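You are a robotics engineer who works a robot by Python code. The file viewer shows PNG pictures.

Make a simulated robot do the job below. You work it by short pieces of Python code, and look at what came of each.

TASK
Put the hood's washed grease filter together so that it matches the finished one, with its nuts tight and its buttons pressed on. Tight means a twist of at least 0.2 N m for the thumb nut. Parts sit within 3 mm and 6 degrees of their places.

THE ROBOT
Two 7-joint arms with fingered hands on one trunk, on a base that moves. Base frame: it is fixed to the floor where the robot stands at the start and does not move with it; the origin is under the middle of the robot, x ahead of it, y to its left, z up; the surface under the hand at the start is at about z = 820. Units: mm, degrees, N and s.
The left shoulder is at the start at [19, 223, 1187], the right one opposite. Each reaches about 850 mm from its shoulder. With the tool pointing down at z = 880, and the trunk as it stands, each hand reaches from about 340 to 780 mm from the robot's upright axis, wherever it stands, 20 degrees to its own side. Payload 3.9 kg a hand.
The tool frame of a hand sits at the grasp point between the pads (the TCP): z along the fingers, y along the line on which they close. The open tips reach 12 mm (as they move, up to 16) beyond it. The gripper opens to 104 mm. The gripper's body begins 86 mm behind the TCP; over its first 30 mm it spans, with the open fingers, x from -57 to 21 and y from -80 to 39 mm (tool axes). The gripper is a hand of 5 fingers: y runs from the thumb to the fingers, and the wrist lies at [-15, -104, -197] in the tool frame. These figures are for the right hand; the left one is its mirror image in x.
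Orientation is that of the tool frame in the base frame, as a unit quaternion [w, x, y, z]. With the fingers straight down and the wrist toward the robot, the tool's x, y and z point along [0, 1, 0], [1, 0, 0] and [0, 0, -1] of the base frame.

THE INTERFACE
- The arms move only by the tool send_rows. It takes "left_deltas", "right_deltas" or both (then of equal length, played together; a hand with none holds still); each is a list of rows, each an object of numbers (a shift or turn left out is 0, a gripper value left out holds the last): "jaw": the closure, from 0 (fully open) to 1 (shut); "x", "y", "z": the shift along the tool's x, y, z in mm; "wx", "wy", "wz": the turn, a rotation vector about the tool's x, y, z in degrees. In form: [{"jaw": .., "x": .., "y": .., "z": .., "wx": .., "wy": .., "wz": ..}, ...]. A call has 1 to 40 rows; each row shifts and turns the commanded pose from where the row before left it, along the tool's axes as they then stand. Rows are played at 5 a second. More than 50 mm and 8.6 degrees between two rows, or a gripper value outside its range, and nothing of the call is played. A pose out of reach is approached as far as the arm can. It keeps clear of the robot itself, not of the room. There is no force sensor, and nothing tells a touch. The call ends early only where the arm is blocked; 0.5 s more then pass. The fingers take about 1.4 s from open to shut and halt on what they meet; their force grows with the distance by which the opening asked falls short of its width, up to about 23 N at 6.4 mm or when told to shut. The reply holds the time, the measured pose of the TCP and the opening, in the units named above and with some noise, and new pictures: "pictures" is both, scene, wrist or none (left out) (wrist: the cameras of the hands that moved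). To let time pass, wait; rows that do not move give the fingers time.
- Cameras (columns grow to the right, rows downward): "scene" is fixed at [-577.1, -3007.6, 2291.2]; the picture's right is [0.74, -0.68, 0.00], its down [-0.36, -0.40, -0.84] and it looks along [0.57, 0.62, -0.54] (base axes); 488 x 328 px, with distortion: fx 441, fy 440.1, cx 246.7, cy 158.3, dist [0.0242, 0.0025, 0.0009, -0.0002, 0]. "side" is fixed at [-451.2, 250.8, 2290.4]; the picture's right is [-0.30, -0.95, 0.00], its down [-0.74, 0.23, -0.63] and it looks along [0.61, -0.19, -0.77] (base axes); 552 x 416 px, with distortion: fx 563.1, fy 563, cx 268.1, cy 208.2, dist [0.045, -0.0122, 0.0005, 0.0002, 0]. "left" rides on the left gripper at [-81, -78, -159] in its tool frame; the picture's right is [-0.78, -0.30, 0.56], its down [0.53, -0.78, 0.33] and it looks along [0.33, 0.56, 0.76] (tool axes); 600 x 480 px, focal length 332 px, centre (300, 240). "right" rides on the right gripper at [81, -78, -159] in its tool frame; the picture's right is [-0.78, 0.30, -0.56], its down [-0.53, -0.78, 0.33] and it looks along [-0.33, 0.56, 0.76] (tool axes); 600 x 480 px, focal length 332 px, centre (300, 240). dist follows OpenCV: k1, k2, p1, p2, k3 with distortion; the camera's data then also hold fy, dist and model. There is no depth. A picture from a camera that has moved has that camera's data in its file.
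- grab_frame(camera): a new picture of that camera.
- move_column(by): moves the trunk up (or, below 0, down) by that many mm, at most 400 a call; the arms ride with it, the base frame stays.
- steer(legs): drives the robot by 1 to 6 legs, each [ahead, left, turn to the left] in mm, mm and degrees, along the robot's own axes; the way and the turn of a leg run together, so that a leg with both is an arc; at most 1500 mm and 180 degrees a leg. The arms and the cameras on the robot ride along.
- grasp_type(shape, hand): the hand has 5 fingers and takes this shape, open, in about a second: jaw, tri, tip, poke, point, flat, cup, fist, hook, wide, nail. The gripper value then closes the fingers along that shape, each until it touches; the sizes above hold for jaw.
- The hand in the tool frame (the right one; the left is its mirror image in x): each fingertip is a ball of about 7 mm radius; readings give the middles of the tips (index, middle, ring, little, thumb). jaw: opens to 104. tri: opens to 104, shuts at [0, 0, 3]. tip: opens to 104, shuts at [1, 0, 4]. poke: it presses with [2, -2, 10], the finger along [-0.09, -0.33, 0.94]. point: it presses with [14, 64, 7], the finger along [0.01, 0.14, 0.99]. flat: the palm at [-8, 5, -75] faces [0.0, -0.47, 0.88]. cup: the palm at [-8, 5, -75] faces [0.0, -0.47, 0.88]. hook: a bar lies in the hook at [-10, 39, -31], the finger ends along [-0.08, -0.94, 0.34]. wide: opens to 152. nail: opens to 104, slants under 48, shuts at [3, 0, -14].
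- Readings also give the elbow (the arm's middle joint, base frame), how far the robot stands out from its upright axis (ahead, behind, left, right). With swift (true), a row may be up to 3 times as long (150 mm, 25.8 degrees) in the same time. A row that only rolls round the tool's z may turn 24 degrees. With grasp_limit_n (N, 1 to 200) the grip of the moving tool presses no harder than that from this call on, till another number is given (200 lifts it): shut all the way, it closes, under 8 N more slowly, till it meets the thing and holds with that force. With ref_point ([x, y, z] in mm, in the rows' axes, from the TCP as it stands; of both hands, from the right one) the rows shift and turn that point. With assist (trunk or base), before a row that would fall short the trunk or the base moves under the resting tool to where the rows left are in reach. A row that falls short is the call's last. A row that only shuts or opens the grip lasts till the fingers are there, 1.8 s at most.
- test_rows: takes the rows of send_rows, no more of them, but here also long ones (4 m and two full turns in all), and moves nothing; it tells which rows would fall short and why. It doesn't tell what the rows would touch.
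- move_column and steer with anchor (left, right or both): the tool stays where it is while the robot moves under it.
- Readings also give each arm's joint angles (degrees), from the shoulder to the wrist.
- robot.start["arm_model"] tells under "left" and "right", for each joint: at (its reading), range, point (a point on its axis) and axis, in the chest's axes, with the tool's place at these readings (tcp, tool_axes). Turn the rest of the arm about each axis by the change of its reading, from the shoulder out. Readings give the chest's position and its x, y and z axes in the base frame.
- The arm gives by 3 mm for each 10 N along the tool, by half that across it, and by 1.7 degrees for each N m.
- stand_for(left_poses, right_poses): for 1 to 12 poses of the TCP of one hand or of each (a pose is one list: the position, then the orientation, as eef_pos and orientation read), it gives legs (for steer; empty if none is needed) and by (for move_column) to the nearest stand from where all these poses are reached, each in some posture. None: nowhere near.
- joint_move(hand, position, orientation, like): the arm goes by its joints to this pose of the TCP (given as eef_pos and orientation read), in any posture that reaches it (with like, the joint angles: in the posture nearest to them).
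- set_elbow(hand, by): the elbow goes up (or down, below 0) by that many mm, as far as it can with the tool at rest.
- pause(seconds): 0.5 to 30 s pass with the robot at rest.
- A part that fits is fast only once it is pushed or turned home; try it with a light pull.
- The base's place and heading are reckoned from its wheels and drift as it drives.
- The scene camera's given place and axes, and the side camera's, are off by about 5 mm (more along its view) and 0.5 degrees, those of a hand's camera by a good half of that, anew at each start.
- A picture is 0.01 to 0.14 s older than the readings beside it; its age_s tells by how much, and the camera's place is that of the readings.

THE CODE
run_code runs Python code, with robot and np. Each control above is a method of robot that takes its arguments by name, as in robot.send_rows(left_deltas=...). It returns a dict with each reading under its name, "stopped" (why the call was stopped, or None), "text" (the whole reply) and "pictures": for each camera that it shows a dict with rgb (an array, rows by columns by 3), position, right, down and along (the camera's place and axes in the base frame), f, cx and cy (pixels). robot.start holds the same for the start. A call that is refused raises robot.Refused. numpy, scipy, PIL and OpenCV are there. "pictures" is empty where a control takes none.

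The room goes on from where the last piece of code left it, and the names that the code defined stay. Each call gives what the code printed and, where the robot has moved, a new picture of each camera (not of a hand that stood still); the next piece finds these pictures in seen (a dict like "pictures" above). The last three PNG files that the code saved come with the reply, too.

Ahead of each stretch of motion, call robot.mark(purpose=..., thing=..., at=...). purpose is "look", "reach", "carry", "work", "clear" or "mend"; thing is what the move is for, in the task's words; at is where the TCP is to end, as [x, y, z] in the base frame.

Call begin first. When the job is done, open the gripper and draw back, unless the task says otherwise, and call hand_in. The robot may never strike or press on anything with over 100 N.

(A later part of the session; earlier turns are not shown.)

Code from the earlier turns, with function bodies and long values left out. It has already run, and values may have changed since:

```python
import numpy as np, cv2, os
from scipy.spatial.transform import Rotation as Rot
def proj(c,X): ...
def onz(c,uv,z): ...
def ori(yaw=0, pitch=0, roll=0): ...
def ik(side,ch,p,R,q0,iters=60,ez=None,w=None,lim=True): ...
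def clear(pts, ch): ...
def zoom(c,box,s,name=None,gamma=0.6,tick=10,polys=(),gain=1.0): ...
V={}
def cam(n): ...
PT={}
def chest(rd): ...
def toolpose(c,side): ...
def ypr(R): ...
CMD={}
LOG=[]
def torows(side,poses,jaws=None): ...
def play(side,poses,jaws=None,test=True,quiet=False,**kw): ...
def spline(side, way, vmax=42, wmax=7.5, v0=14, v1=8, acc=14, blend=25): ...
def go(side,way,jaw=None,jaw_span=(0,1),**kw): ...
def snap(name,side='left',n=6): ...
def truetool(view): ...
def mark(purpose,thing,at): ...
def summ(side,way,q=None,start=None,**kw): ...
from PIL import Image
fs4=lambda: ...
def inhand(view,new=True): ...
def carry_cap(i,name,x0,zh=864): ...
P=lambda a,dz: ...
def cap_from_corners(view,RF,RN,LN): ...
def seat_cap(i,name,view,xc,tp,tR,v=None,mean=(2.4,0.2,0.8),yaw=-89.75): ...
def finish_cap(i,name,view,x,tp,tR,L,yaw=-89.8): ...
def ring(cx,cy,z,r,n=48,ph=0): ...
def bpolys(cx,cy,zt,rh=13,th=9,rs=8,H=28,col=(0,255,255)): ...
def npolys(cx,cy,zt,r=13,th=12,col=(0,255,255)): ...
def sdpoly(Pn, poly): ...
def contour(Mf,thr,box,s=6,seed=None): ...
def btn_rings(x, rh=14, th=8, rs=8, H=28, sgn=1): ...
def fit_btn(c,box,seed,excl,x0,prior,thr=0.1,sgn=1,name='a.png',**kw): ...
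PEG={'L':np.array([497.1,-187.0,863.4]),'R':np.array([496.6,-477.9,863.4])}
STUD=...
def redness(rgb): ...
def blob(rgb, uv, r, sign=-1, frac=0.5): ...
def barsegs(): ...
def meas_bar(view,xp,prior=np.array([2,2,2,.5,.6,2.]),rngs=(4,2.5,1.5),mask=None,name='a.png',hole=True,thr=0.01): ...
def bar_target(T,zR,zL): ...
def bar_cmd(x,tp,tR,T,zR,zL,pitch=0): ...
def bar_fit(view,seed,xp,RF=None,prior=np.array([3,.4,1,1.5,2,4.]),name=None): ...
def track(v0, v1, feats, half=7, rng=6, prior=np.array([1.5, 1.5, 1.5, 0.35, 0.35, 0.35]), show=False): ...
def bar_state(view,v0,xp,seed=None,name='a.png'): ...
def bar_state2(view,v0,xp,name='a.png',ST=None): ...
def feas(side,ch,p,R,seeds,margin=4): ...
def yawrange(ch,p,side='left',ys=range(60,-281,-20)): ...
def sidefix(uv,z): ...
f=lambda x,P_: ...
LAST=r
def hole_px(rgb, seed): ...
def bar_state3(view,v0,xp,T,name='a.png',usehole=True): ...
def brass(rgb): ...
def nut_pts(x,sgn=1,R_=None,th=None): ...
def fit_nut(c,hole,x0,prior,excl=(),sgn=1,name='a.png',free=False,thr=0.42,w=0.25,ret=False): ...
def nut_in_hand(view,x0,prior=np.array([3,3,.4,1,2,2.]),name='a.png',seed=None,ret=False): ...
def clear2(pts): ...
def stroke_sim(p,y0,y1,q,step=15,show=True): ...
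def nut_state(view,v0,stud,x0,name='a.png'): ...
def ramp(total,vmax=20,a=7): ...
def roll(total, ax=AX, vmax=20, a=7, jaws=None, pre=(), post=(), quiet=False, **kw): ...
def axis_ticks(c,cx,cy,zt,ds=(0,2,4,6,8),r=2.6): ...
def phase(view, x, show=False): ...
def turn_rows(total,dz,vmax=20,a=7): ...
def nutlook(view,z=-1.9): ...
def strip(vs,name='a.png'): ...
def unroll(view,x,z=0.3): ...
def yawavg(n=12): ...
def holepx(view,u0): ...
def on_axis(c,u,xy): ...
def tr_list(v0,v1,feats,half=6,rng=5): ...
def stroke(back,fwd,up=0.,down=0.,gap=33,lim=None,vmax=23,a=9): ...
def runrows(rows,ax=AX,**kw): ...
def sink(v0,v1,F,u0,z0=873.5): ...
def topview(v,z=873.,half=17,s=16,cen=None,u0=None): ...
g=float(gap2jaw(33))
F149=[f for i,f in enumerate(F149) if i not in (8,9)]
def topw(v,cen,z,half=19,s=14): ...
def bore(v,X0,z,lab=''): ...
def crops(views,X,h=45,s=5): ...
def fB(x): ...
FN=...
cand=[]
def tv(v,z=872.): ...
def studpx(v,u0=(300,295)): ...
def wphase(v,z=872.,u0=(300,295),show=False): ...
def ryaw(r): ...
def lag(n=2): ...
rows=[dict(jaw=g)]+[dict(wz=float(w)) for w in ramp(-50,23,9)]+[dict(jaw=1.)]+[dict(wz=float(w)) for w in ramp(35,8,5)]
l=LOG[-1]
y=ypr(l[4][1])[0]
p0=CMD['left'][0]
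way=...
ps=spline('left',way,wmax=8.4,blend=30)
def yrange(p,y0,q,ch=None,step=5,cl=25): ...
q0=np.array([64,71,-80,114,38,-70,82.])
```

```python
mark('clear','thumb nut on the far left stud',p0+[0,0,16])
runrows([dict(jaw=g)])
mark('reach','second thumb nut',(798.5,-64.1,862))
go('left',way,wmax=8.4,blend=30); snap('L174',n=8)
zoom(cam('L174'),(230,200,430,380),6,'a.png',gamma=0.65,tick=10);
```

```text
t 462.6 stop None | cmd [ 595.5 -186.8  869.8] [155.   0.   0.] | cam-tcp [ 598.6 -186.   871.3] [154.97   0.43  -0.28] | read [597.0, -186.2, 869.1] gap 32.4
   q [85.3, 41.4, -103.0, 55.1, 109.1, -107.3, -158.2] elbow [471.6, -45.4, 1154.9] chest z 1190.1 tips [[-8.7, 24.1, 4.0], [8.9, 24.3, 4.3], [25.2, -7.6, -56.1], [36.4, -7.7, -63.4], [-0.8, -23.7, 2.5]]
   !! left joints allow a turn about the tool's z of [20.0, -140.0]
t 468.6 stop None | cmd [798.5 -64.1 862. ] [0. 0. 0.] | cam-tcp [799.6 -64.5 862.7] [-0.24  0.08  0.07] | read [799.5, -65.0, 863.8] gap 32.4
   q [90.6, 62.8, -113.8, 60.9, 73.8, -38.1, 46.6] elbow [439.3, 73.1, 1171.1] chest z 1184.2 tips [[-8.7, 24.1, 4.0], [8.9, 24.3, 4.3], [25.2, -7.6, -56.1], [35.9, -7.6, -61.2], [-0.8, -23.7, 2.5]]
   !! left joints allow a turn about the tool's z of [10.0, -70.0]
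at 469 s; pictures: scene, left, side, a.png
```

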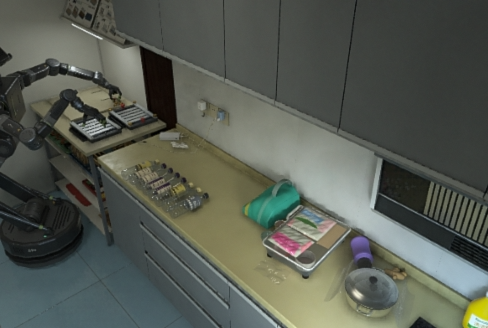

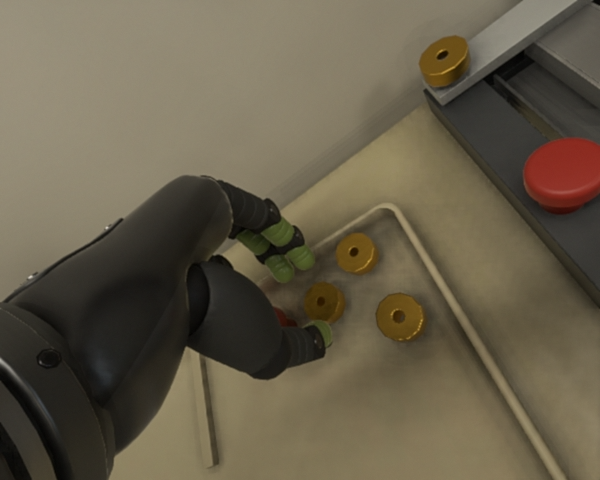

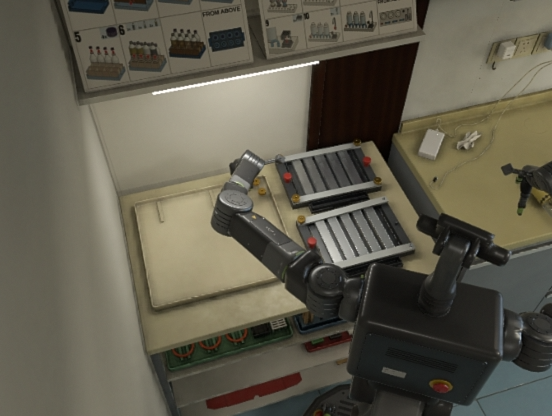

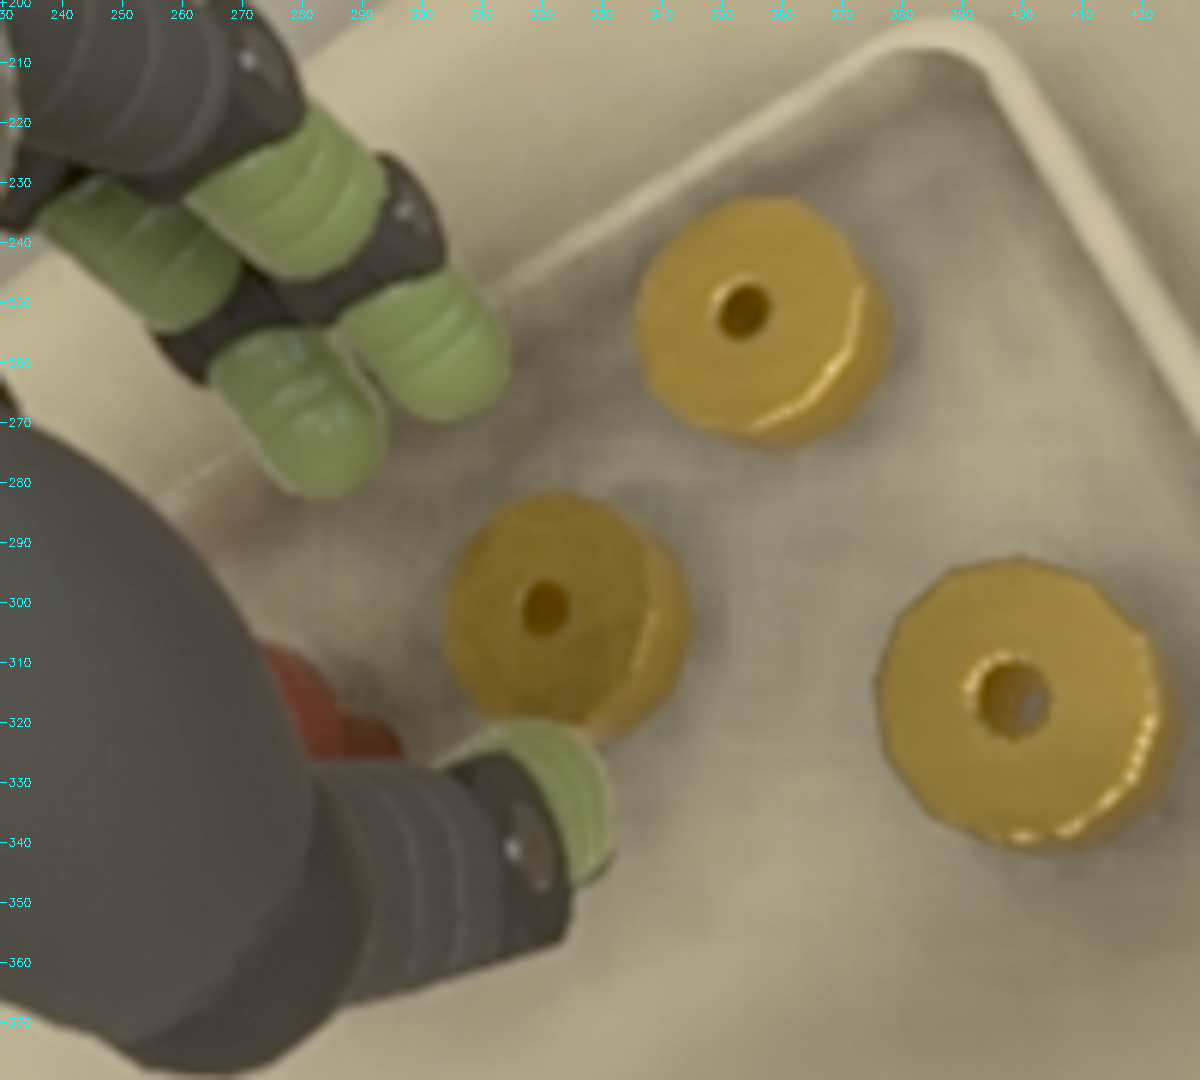

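```python
c=cam('L174'); tp,tR=truetool('L174'); print(tp.round(1))
for k,u in (('n2',(320.7,301)),('n3',(398.7,316.5)),('n4',(353.7,251.5))):
    X=onz(c,np.array(u),843.2); print(k,X.round(1),'stored',PT[k].round(1),'in tool',(tR.T@(X-tp)).round(1))
for u in [(320,248),(340,235),(360,221.5),(378,210),(396,216),(410,240),(425,265),(500,385)]: print(u,[onz(c,np.array(u,float),z)[:2].round(1) for z in (843,847)])
X=onz(c,np.array((398.7,316.5)),843.0)
zoom(c,(384,302,414,332),24,'a.png',gamma=0.6,tick=10,polys=[(ring(X[0],X[1],843.0,3.3),(0,255,255))]+[(ring(X[0],X[1],843.5-d,3.3),col) for d,col in ((12,(0,255,0)),(14,(255,255,0)),(16,(255,0,0)))]);
```

```text
[799.6 -64.5 862.7]
n2 [799.8 -63.3 843.2] stored [801.5 -64.4 843.4] in tool [ 1.2  0.2 19.5]
n3 [ 767.9 -104.1  843.2] stored [ 770.  -105.5  843.5] in tool [-39.7 -31.5  19.5]
n4 [817.6 -97.5 843.2] stored [819.4 -98.8 843.6] in tool [-32.9  18.2  19.4]
(320, 248) [array([834.2, -77.1]), array([831.6, -78.5])]
(340, 235) [array([834., -94.]), array([831.5, -95.1])]
(360, 221.5) [array([ 834.2, -110.2]), array([ 831.6, -110.9])]
(378, 210) [array([ 833.9, -124. ]), array([ 831.3, -124.4])]
(396, 216) [array([ 822.9, -131.5]), array([ 820.6, -131.8])]
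(410, 240) [array([ 804.1, -131. ]), array([ 802.2, -131.3])]
(425, 265) [array([ 786.3, -130.7]), array([ 784.8, -131. ])]
(500, 385) [array([ 720.3, -130.7]), array([ 720.2, -131. ])]
at 469 s; pictures: a.png
```

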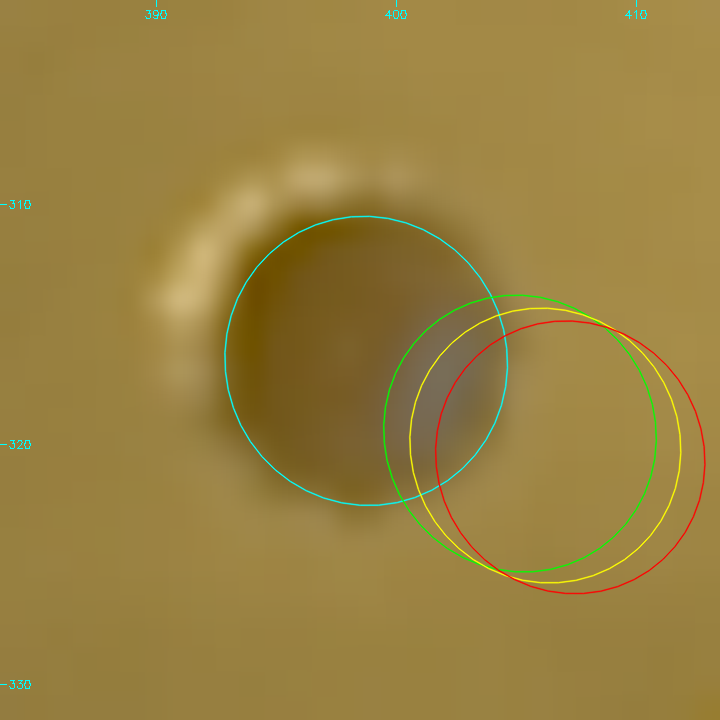

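```python
def sideview(v,X,half=22,s=12):
    c=cam(v); d=X-np.array(c['position']); d/=np.linalg.norm(d); r=np.cross(d,[0,0,1.]); r/=np.linalg.norm(r); up=np.cross(r,d)
    t=np.arange(-half*s,half*s)/s; A,B=np.meshgrid(t,t); P_=X+A[...,None]*r-B[...,None]*up
    uv=proj(c,P_.reshape(-1,3)).reshape(len(t),len(t),2).astype(np.float32)
    return cv2.remap(c['rgb'].astype(np.float32),uv[...,0],uv[...,1],cv2.INTER_CUBIC)
def stack(i,e0,e1):
    acc=[];
    for el,sc,v,j,u in cand:
        if j!=i or not e0<=el<=e1: continue
        im=sideview(v,FN[i]); B=brass(np.clip(im,0,255).astype(np.uint8))>0.4
        from scipy import ndimage as ndi
        lab,n=ndi.label(B)
        if n==0: continue
        k=np.argmax(ndi.sum(B,lab,range(1,n+1)))+1; m=lab==k
        if not 40000<m.sum()<75000: continue
        cy,cx=ndi.center_of_mass(m); acc.append(cv2.warpAffine(im,np.float32([[1,0,264-cx],[0,1,230-cy]]),(528,528),borderMode=cv2.BORDER_REPLICATE))
    print(i,e0,e1,len(acc))
    if not acc: return np.zeros((528,528,3),np.uint8)
    a=np.median(acc,0); a=a+1.2*(a-cv2.GaussianBlur(a,(0,0),14)); o=(255*(np.clip(a,0,255)/255)**0.7).astype(np.uint8).copy()
    for k in range(0,44,2): cv2.line(o,(0,k*12),(8,k*12),(0,255,255),1)
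    cv2.putText(o,f'#{i} el {e0}-{e1}',(20,20),0,0.6,(255,255,0),1); return o
print([(i,sorted(c_[0] for c_ in cand if c_[3]==i)[:12]) for i in range(7)])
Image.fromarray(np.vstack([np.hstack([stack(1,14,17),stack(1,18,22),stack(0,15,27)]),np.hstack([stack(2,13,22),stack(4,15,22),stack(6,15,22)])])).save('a.png')
```

```text
[(0, [20, 20, 20, 20, 20, 20, 21, 21, 21, 21, 21, 21]), (1, [14, 15, 15, 15, 15, 15, 15, 15, 15, 16, 16, 16]), (2, [18, 19, 20, 20, 21, 21, 22, 22, 22, 23, 40, 41]), (3, [13, 14, 15, 16, 16, 17, 17, 17, 17, 18, 18, 19]), (4, [17, 17, 17, 17, 18, 18, 18, 18, 18, 18, 18, 18]), (5, [19, 19, 19, 19, 19, 19, 19, 19, 20, 20, 20, 20]), (6, [17, 17, 17, 17, 18, 18, 18, 18, 18, 18, 18, 18])]
1 14 17 17
1 18 22 13
0 15 27 18
2 13 22 9
4 15 22 2
6 15 22 7
at 469 s; pictures: a.png
```

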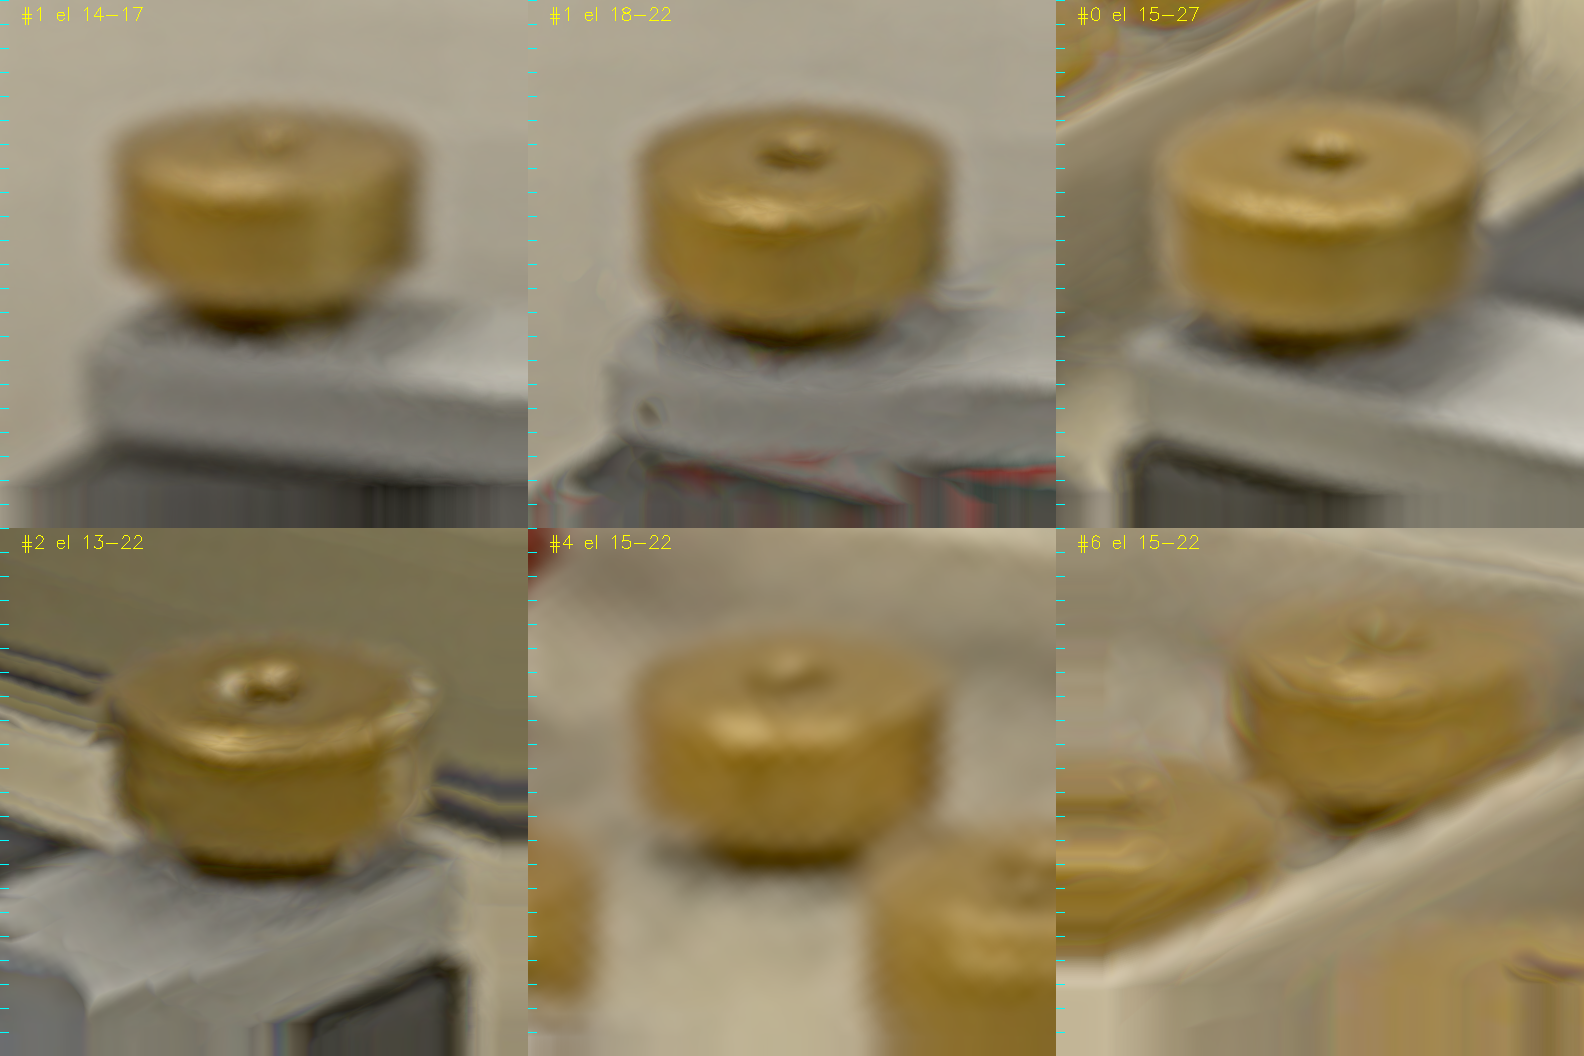

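```python
vs=[v for v in V if v.startswith('L') and v[1:].isdigit() and 112<=int(v[1:])<=137]
ims=[]
for v in vs+['L174']:
    c=cam(v); u=proj(c,np.array([[830,-126,845.]]))[0]; p,R=toolpose(V[v],'left'); print(v,p.round(),ypr(R).round(),np.round(c['position']),u.round())
```

```text
L112 [774. 149. 886.] [-2. -2.  0.] [ 682.   70. 1048.] [718. -37.]
L113 [775. 147. 885.] [-2. -2. -0.] [ 683.   69. 1047.] [715. -34.]
L114 [807. 152. 859.] [-1. -2. -0.] [ 716.   74. 1022.] [840. -84.]
L115 [806. 154. 844.] [-1. -3.  0.] [ 713.   75. 1005.] [ 870. -134.]
L116 [802. 153. 843.] [-1. -2. -0.] [ 710.   74. 1006.] [ 852. -131.]
L117 [802. 152. 842.] [-1. -3. -0.] [ 709.   73. 1004.] [ 853. -133.]
L118 [794. 153. 842.] [-1. -2. -0.] [ 703.   74. 1005.] [ 830. -138.]
L119 [795. 153. 841.] [-1. -2. -0.] [ 703.   74. 1004.] [ 832. -141.]
L120 [792. 153. 864.] [-1. -2. -0.] [ 701.   75. 1027.] [793. -79.]
L121 [ 615. -334.  885.] [ 1. -3.  1.] [ 524. -419. 1045.] [153. 234.]
L122 [763. 146. 867.] [-3. -1. -0.] [ 672.   70. 1031.] [686. -77.]
L123 [763. 148. 842.] [-3. -1.  0.] [ 672.   71. 1006.] [ 714. -139.]
L124 [762. 149. 841.] [-3. -1.  0.] [ 671.   72. 1006.] [ 712. -141.]
L125 [763. 149. 853.] [-3. -1. -0.] [ 672.   72. 1017.] [ 706. -113.]
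L126 [763. 149. 853.] [-3. -1.  0.] [ 672.   72. 1017.] [ 706. -113.]
L127 [ 614. -335.  885.] [-1. -2.  1.] [ 524. -415. 1049.] [146. 240.]
L128 [ 596. -333.  881.] [-1. -2.  1.] [ 506. -414. 1041.] [144. 228.]
L129 [ 595. -335.  879.] [-1. -2.  1.] [ 504. -416. 1041.] [142. 230.]
L130 [ 597. -332.  878.] [-1. -2.  1.] [ 505. -414. 1039.] [141. 229.]
L131 [ 596. -332.  870.] [-1. -2. -0.] [ 504. -410. 1032.] [132. 225.]
L132 [ 596. -333.  867.] [-1. -2. -1.] [ 504. -409. 1030.] [127. 223.]
L133 [ 596. -329.  898.] [-1. -2. -1.] [ 506. -405. 1063.] [152. 229.]
L134 [751. -68. 862.] [ 0. -0. -0.] [ 668. -150. 1028.] [348. 168.]
L135 [749. -64. 841.] [0. 0. 0.] [ 665. -145. 1007.] [339. 142.]
L136 [ 595. -179.  892.] [0. 0. 0.] [ 512. -261. 1058.] [228. 149.]
L137 [ 592. -189.  882.] [ 0. -0. -0.] [ 509. -270. 1049.] [217. 149.]
L174 [800. -65. 863.] [-0.  0.  0.] [ 716. -145. 1029.] [382. 211.]
at 469 s; pictures: none, as the robot has not moved
```

```python
def orth2(v,z,x0=795,x1=850,y0=-145,y1=-75,s=5):
    c=cam(v); xs=np.arange(x1,x0,-1/s); ys=np.arange(y1,y0,-1/s); Y,X=np.meshgrid(ys,xs)
    uv=proj(c,np.stack([X,Y,np.full_like(X,z)],-1).reshape(-1,3)).reshape(*X.shape,2).astype(np.float32)
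    im=cv2.remap(c['rgb'],uv[...,0],uv[...,1],cv2.INTER_CUBIC); im=(255*np.clip((im/255.-0.15)/0.6,0,1)**0.8).astype(np.uint8).copy()
    for x in range(x0+5,x1,10): cv2.putText(im,f'-{x}',(0,int((x1-x)*s)+4),0,0.4,(0,255,255),1)
    for y in range(y0+5,y1,10): cv2.line(im,(int((y1-y)*s),0),(int((y1-y)*s),6),(0,255,255),1); cv2.putText(im,f'{y}',(int((y1-y)*s)-14,16),0,0.35,(0,255,255),1)
    cv2.putText(im,f'{v} z{z}',(200,im.shape[0]-6),0,0.5,(255,255,0),1); return im
Image.fromarray(np.vstack([np.hstack([orth2(v,z) for v in ['L174','L134','L135','L137','L132']]) for z in (839,843,847)])).save('a.png')
```

```text
at 469 s; pictures: a.png
```

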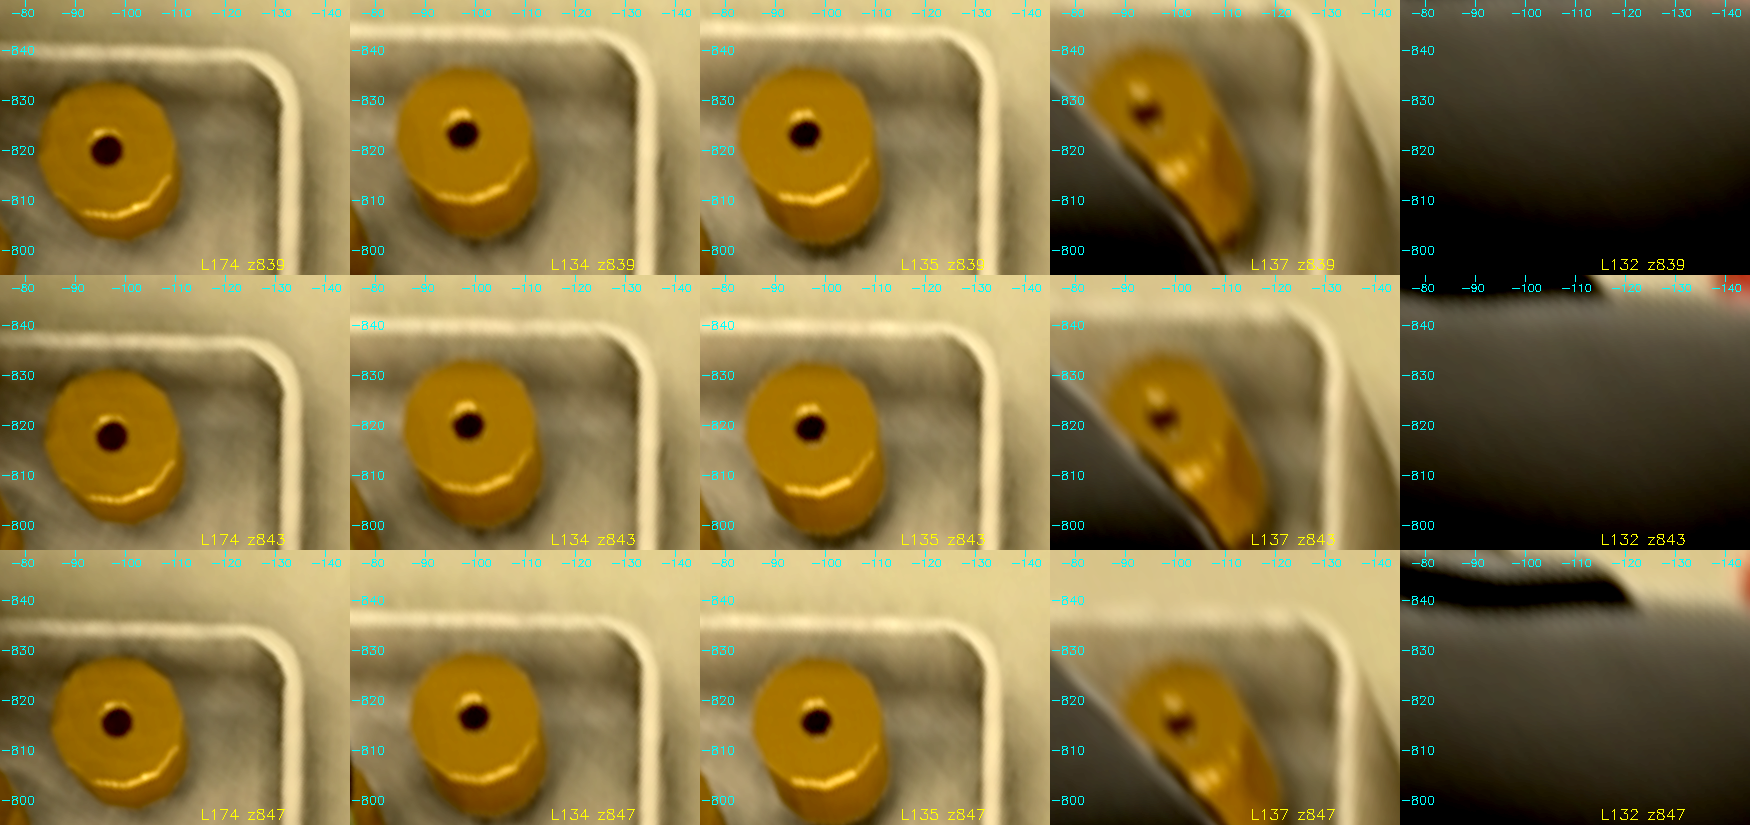

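```python
mark('reach','second thumb nut',(792.6,-65.3,841))
ps=[(np.array(p_),ori(0)) for p_ in [(796,-64.8,856.5),(794.6,-65.3,849),(793.6,-65.3,844),(792.6,-65.3,841)]]
play('left',ps,quiet=True); print(LAST['left_eef_pos'],LAST['left_fingertips'])
runrows([dict(jaw=1.)],grasp_limit_n=12); snap('L175',n=8)
x,b=nut_in_hand('L175',np.array([2.5,2,-2.3,0,0,0.]))
```

```text
[795.2, -65.9, 845.4] [[-8.7, 24.1, 4.0], [8.9, 24.3, 4.3], [25.2, -7.6, -56.1], [35.9, -7.6, -61.2], [-0.8, -23.7, 2.5]]
t 471.1 stop None | cmd [792.6 -65.3 841. ] [0. 0. 0.] | cam-tcp [794.  -65.3 843.8] [-0.32  0.03  0.24] | read [795.0, -65.1, 841.4] gap 21.1
   q [87.9, 62.5, -113.9, 61.1, 71.8, -35.8, 49.5] elbow [438.5, 72.4, 1163.5] chest z 1184.6 tips [[-8.7, 17.2, 4.3], [9.2, 17.1, 3.6], [24.7, -7.5, -59.9], [35.1, -8.0, -67.7], [-0.9, -16.5, 2.7]]
   !! left joints allow a turn about the tool's z of [10.0, -70.0]
hole px [301.04 293.72] nut [ 1.59  0.37 -3.41 18.88 -0.11  5.49 13.1  10.  ] bottom [ 3.03  0.4  11.52] rms 0.56 n 99
at 471 s; pictures: scene, left, side, a.png
```

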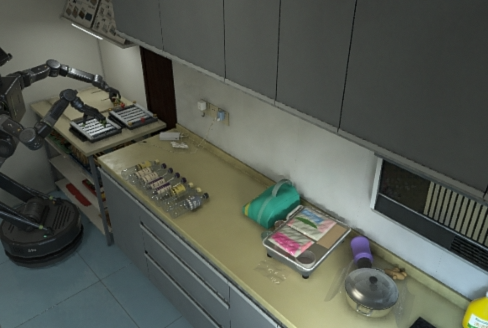

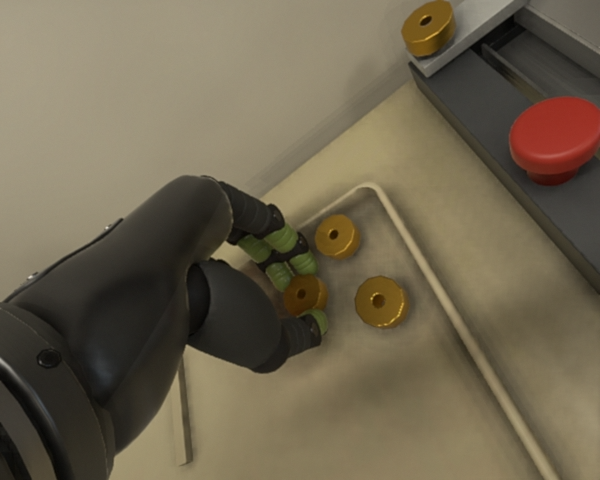

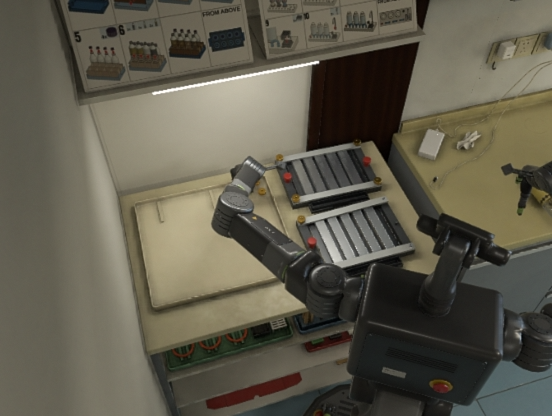

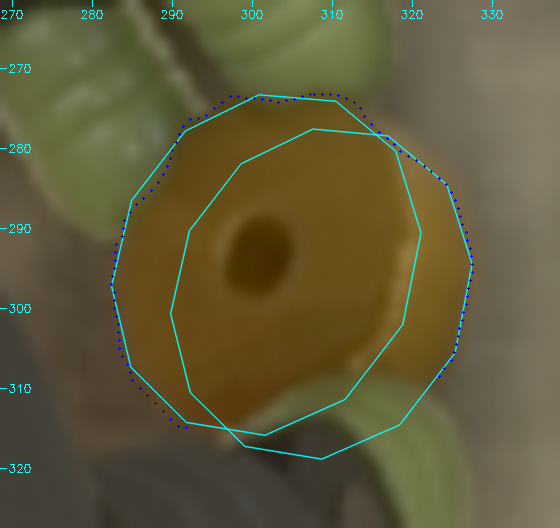

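```python
NO=np.array([2.5,1.6,0])
def over(k,yaw,z,side=0.,so=(0,0)):
    R=ori(yaw); p=STUD[k]+[so[0],so[1],0]-R@(NO-[side,0,0]); p[2]=z; return p,R
hv=over('FR',45,892,side=8,so=(-0.5,0)); print(hv[0])
way=[((790,-66,880),ori(0)),((760,-130,910),ori(3)),((625,-410,912),ori(38)),(hv[0]+[2,6,9],ori(45)),hv]
summ('left',way,wmax=8.4,blend=30)
mark('carry','second thumb nut',hv[0])
go('left',way,wmax=8.4,blend=30); snap('L176',n=10)
x,b=nut_in_hand('L176',np.array([2.5,2,-2.3,0,0,0.]),name='b.png')
zoom(cam('L176'),(260,250,380,350),8,'a.png',gamma=0.65,tick=10);
```

```text
[ 588.27954185 -475.34228355  892.        ]
rows 15 max y 81.0 end [ 413. -258. 1159.] clear wall,table,chest [229. 136.  70.] jm 18.0 err 0.0 [  89.    2. -106.   45.   68.  -96.  123.]
t 475.3 stop None | cmd [ 588.3 -475.3  892. ] [45.  0.  0.] | cam-tcp [ 588.  -476.1  893.4] [44.6  -0.38 -0.17] | read [589.1, -474.2, 891.9] gap 21.0
   q [88.6, 3.6, -106.4, 48.4, 67.5, -96.2, 124.5] elbow [417.3, -253.0, 1163.6] chest z 1186.3 tips [[-8.7, 17.2, 4.3], [8.1, 17.4, 3.0], [25.2, -4.5, -66.2], [36.7, -5.1, -70.9], [0.0, -16.8, 3.3]]
   !! left joints allow a turn about the tool's z of [170.0, -20.0]
hole px [300.81 294.16] nut [ 2.33  0.74 -2.4  15.91 15.43 -8.08 13.1  10.  ] bottom [ 0.25 -3.24 11.91] rms 3.26 n 123
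at 475 s; pictures: scene, left, side, b.png, a.png
```

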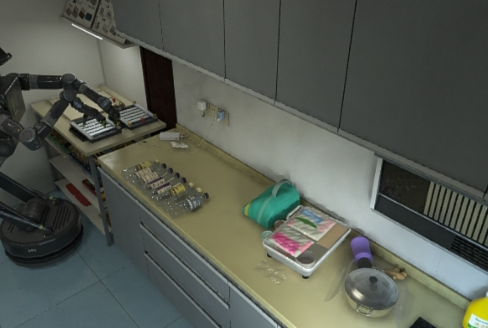

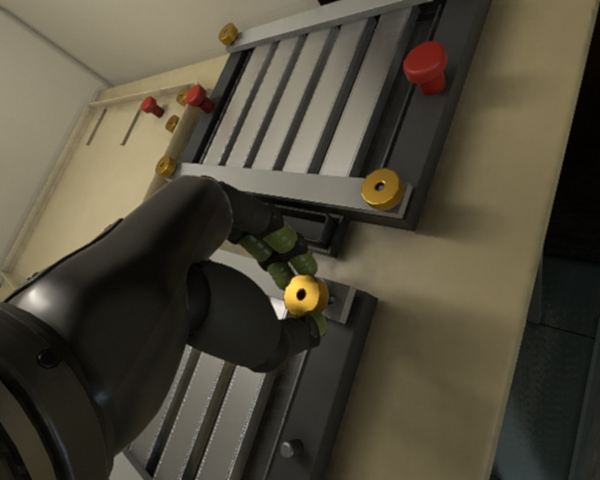

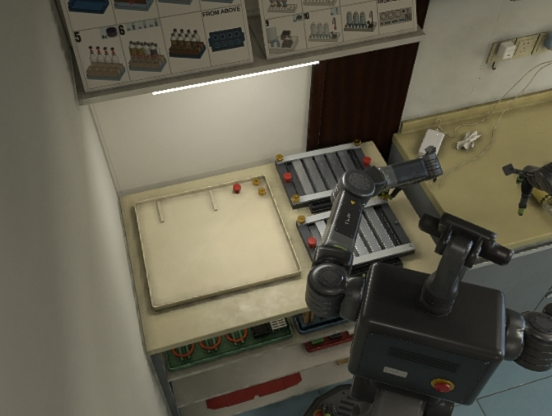

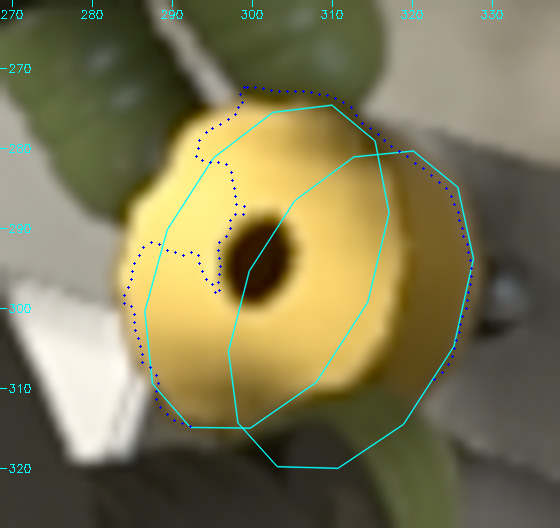

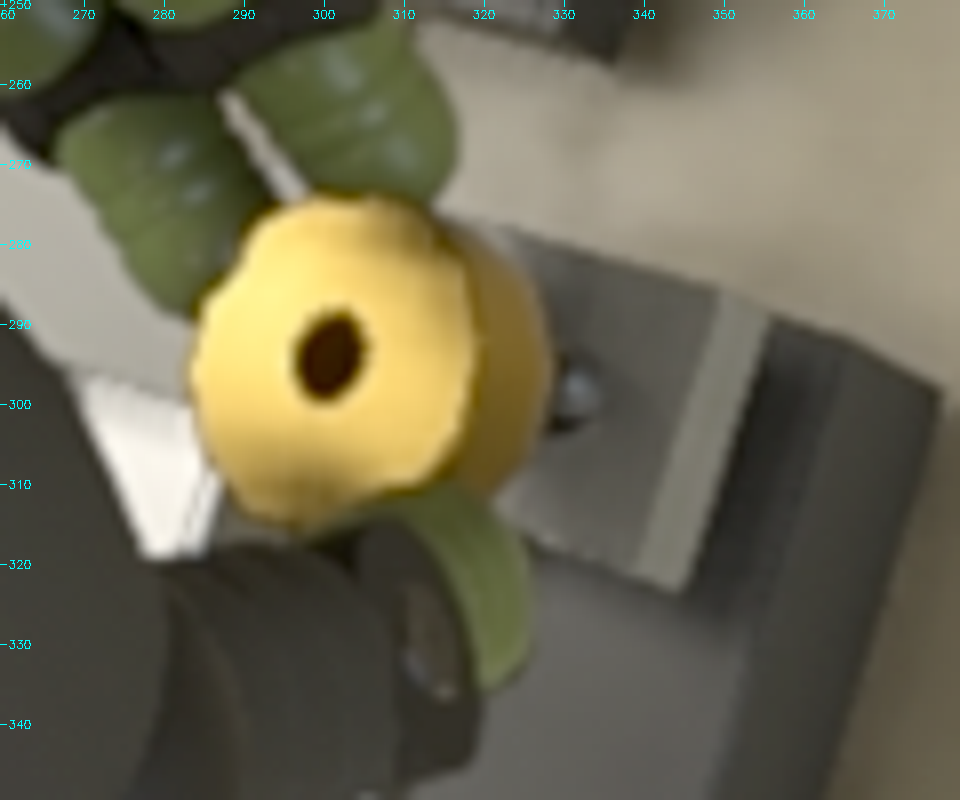

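```python
c=cam('L176'); tp,tR=truetool('L176'); print(tp.round(1),ypr(tR).round(2))
for n,X in (('stud top',STUD['FR']),('stud foot',STUD['FR']-[0,0,12]),('peg',PEG['R']),('fNR',PT['fNR']),('fNL',PT['fNL']),('fFL',PT['fFL'])): print(n,proj(c,np.array([X]))[0].round(1))
for n,u,z in (('barc1',(349.7,285.3),858.8),('barc2',(339,320.5),858.8),('foot',(330,299),858.8),('frame bottom',(377.3,298),826),('peg',(287.5,446.5),863.3),('fNR',(379.7,186.3),875)):
    print(n,onz(c,np.array(u,float),z).round(1))
Image.fromarray(np.hstack([zoom(c,(310,280,350,320),16,None,gamma=0.5,tick=10,polys=[(ring(*STUD['FR'],3),(0,255,255)),(ring(*STUD['FR'][:2],858.8,3),(0,255,0))]),zoom(c,(270,430,310,470),16,None,gamma=0.5,tick=10,polys=[(ring(*PEG['R'],4),(0,255,255))])])).save('a.png')
strip(['L138','L175','L176'],'b.png')
```

```text
[ 588.  -476.1  893.4] [44.6  -0.38 -0.17]
stud top [330. 294.]
stud foot [338.5 297.8]
peg [285.  445.4]
fNR [379.1 182.2]
fNL [163.3 161.7]
fFL [226.8  28.6]
barc1 [ 604.1 -483.2  858.8]
barc2 [ 579.7 -483.9  858.8]
foot [ 591.2 -472.   858.8]
frame bottom [ 604.2 -490.2  826. ]
peg [ 497.  -479.8  863.3]
fNR [ 670.7 -490.2  875. ]
at 475 s; pictures: a.png, b.png
```

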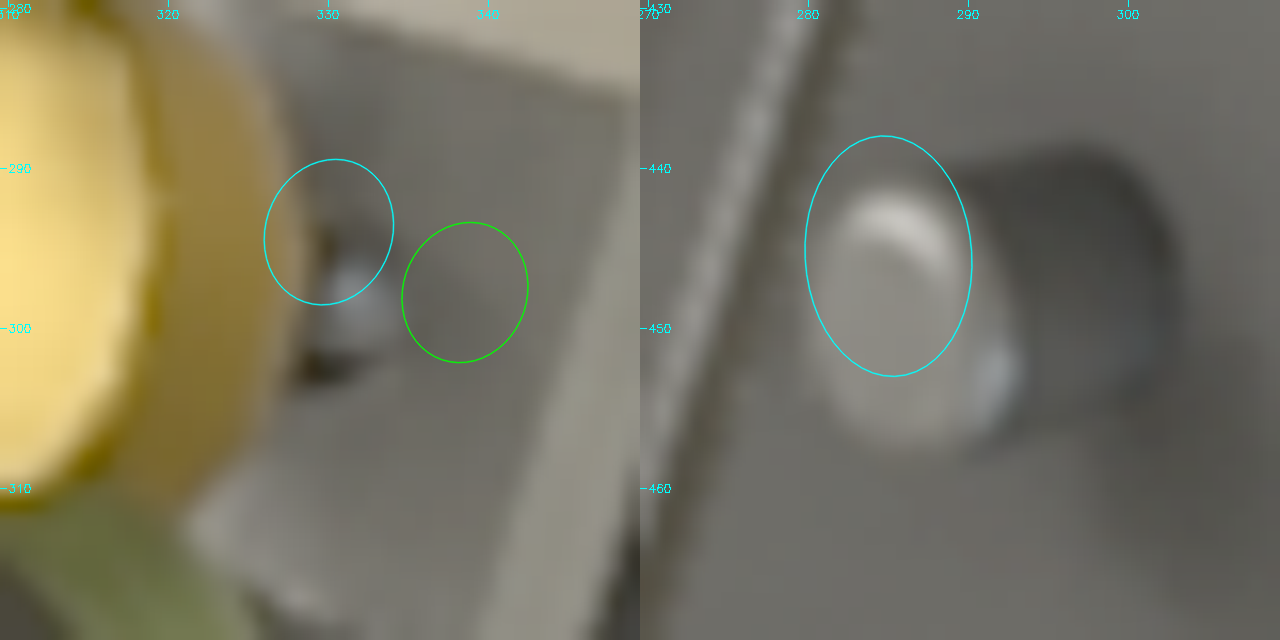

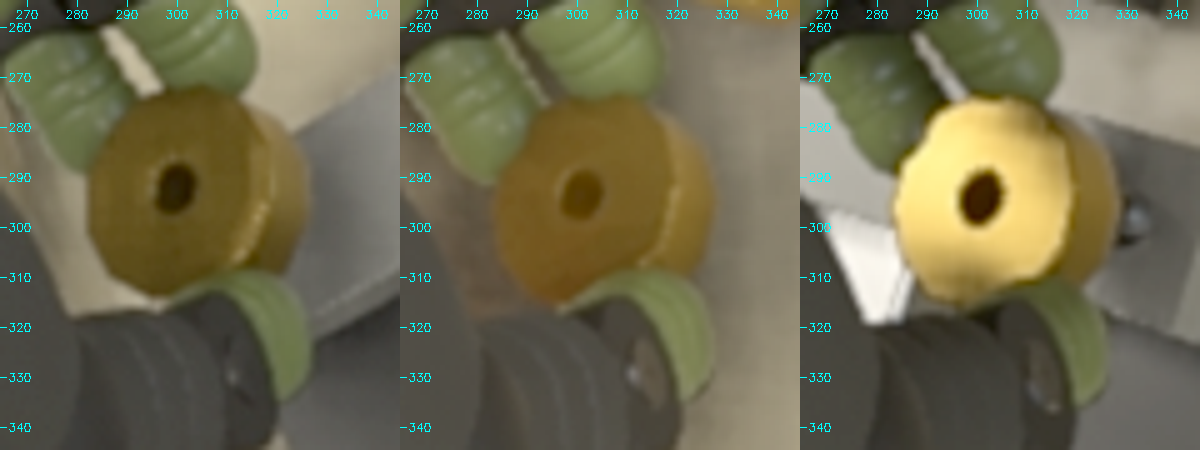

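```python
vs=[v for v in V if v.startswith('L') and v[1:].isdigit() and int(v[1:])>=131]
ims=[]
for v in vs:
    c=cam(v); X=np.array([593.8,-478,862]); d=X-np.array(c['position'])
    if d@np.array(c['along'])<30: continue
    u=proj(c,X[None])[0]
    if not(15<u[0]<585 and 15<u[1]<465): continue
    im=np.clip(sideview(v,X,half=36,s=5),0,255); im=(255*(im/255)**0.6).astype(np.uint8).copy(); cv2.putText(im,v,(4,18),0,0.6,(255,255,0),1); ims.append(im)
print(len(ims))
while len(ims)%4: ims.append(np.zeros_like(ims[0]))
Image.fromarray(np.vstack([np.hstack(ims[k:k+4]) for k in range(0,len(ims),4)])).save('a.png')
zoom(cam('L176'),(140,130,440,400),4,'b.png',gamma=0.6,tick=20);
```

```text
11
at 475 s; pictures: a.png, b.png
```

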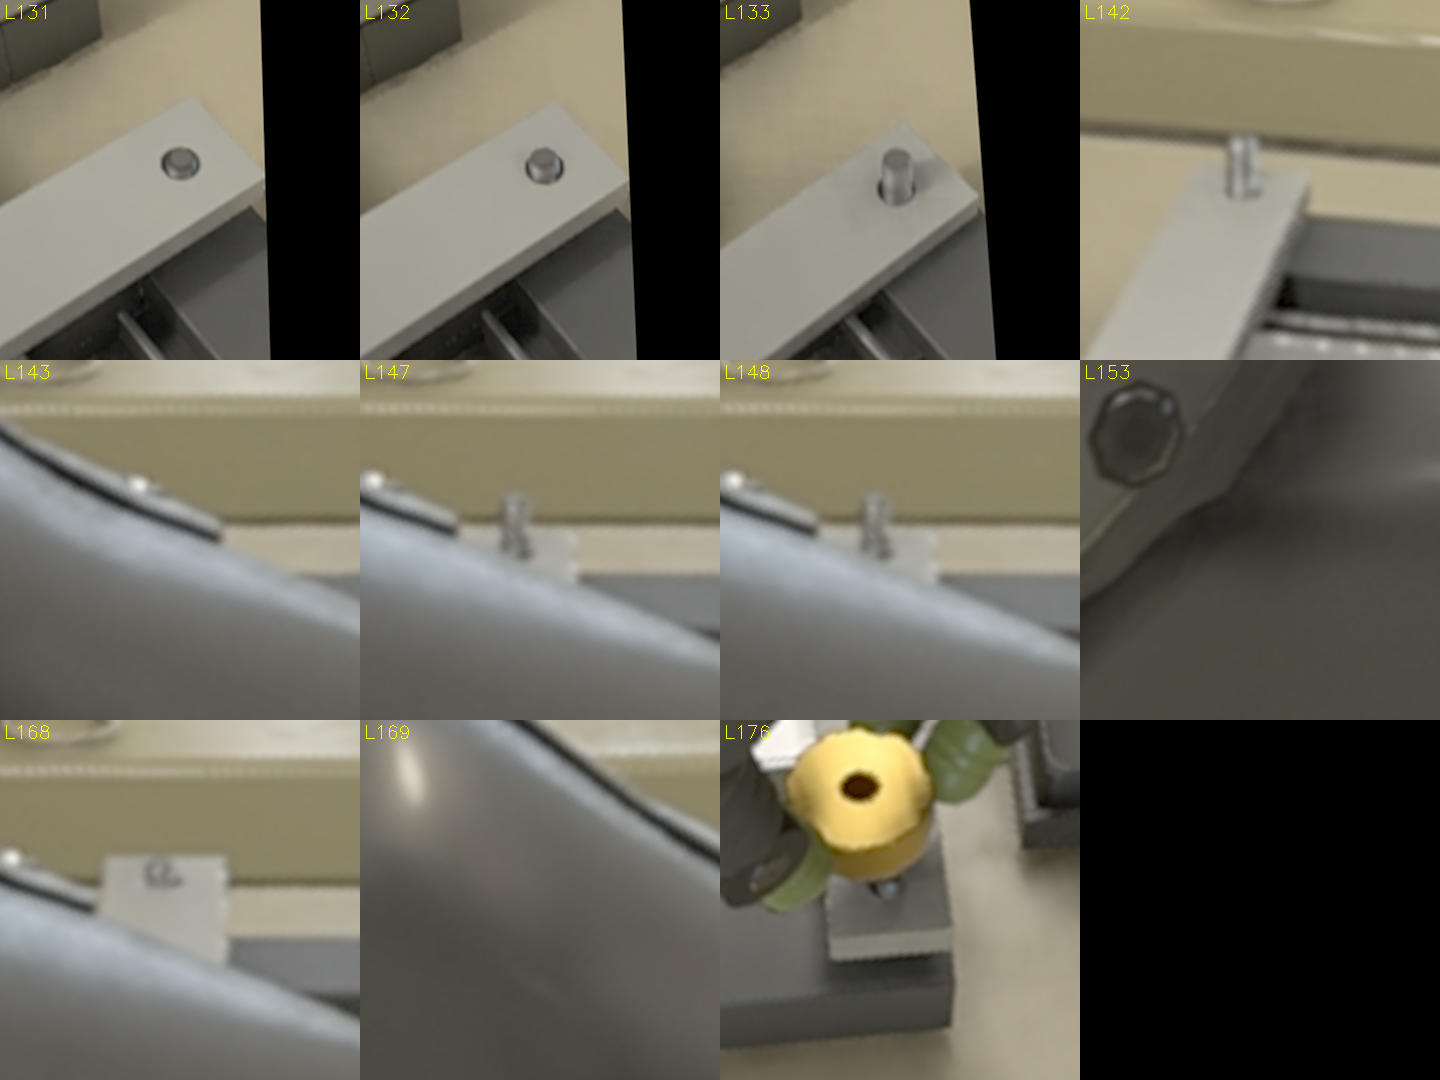

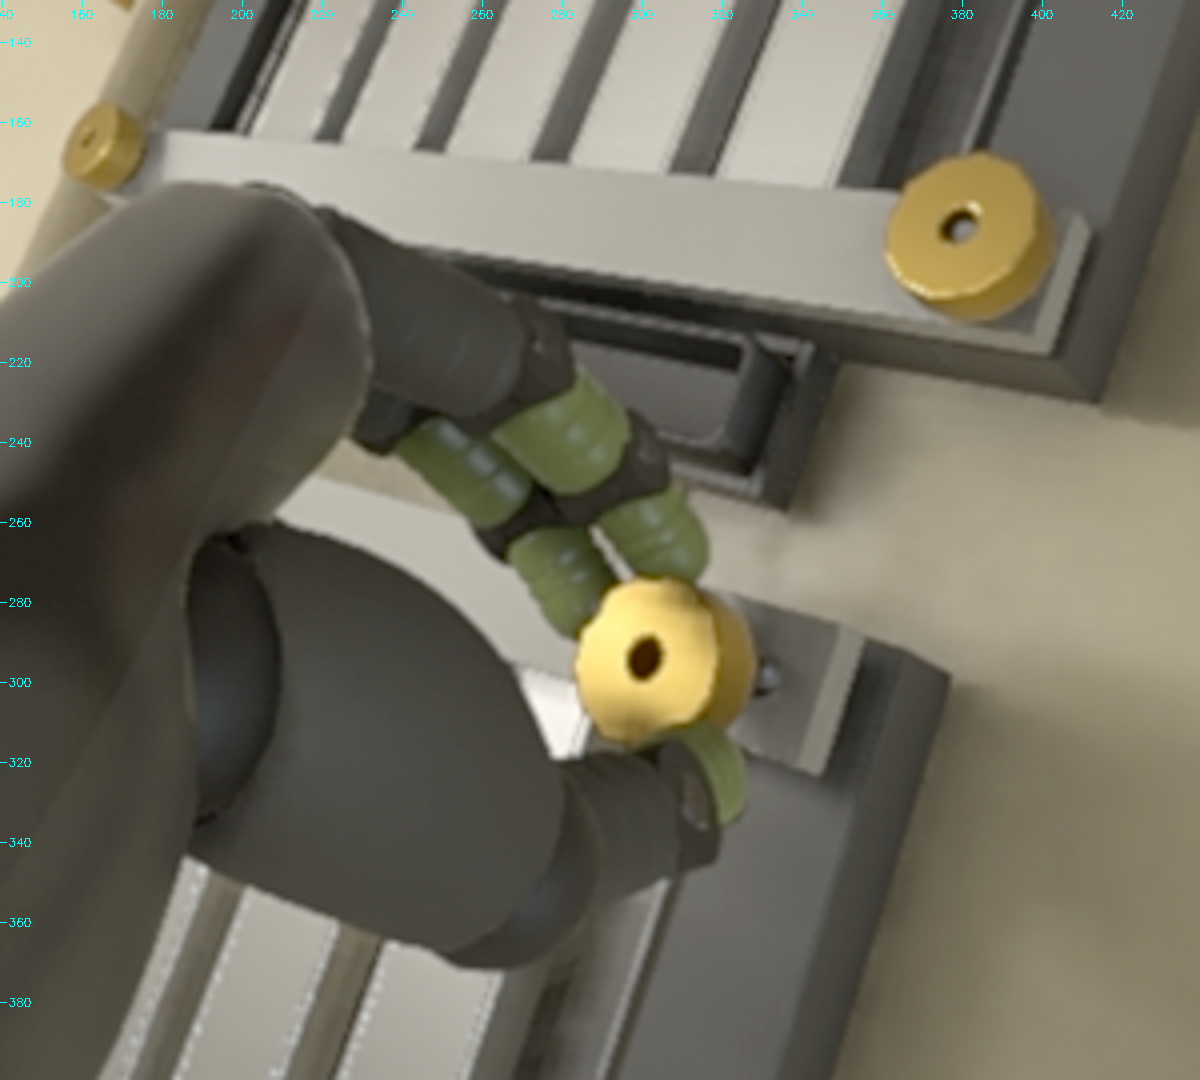

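```python
Fs=[f for i,f in enumerate(F149) if i not in (1,8)]; Fb=[F149[1],F149[8]]
print([proj(cam('L149'),np.array([f]))[0].round() for f in Fb])
for v,a in (('L151',720),('L154',885),('L157',1140),('L159',1425),('L161',1650),('L164',1950),('L171',2080),('L173',2090)):
    print(v,a); track('L149',v,Fs,half=6,rng=8); tr_list('L149',v,Fb)
```

```text
[array([343., 296.]), array([338., 296.])]
L151 720
tracked 7 of 7 rms 0.08 max 0.2 tool [ 597.03 -187.99  873.5 ] [1.5475e+02 1.6000e-01 5.0000e-02] cmd-true [  -8.8 -287.4   18.5]
[343. 296.] m 0.994 res [-0.12 -0.18]
[338. 296.] m 0.991 res [-0.05 -0.19]
L154 885
tracked 7 of 7 rms 0.14 max 0.3 tool [ 596.81 -187.91  872.36] [ 1.5509e+02  0.0000e+00 -7.0000e-02] cmd-true [  -8.5 -287.4   19.6]
[343. 296.] m 0.985 res [-0.13 -0.07]
[338. 296.] m 0.981 res [ 0.01 -0.02]
L157 1140
tracked 7 of 7 rms 0.12 max 0.3 tool [ 597.4  -187.34  872.4 ] [ 1.5495e+02  1.0000e-02 -1.0000e-01] cmd-true [  -9.1 -288.    19.6]
[343. 296.] m 0.987 res [-0.  -0.2]
[338. 296.] m 0.969 res [ 0.19 -0.14]
L159 1425
tracked 7 of 7 rms 0.1 max 0.3 tool [ 597.33 -187.19  871.51] [ 1.5481e+02  1.9000e-01 -1.4000e-01] cmd-true [  -9.  -288.1   20.5]
[343. 296.] m 0.995 res [ 0.05 -0.3 ]
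[338. 296.] m 0.984 res [ 0.2  -0.28]
L161 1650
tracked 7 of 7 rms 0.13 max 0.4 tool [ 596.97 -188.11  871.63] [ 1.5496e+02 -4.0000e-02 -2.7000e-01] cmd-true [  -8.7 -287.2   20.4]
[343. 296.] m 0.991 res [0.49 0.02]
[338. 296.] m 0.984 res [0.58 0.01]
L164 1950
tracked 7 of 7 rms 0.07 max 0.1 tool [ 597.26 -187.93  872.23] [1.5487e+02 4.5000e-01 1.5000e-01] cmd-true [  -9.  -287.4   19.8]
[343. 296.] m 0.99 res [1.25 0.29]
[338. 296.] m 0.985 res [1.31 0.15]
L171 2080
tracked 7 of 7 rms 0.54 max 2.0 tool [ 595.38 -189.42  871.84] [ 1.5509e+02 -3.0000e-02  2.2000e-01] cmd-true [  -7.1 -285.9   20.2]
[343. 296.] m 0.981 res [ 0.79 -1.82]
[338. 296.] m 0.984 res [ 0.85 -1.94]
L173 2090
tracked 7 of 7 rms 0.45 max 1.6 tool [ 596.87 -190.49  871.59] [1.5523e+02 4.0000e-01 9.0000e-02] cmd-true [  -8.6 -284.9   20.4]
[343. 296.] m 0.975 res [ 0.57 -1.42]
[338. 296.] m 0.973 res [ 0.87 -1.44]
at 475 s; pictures: none, as the robot has not moved
```

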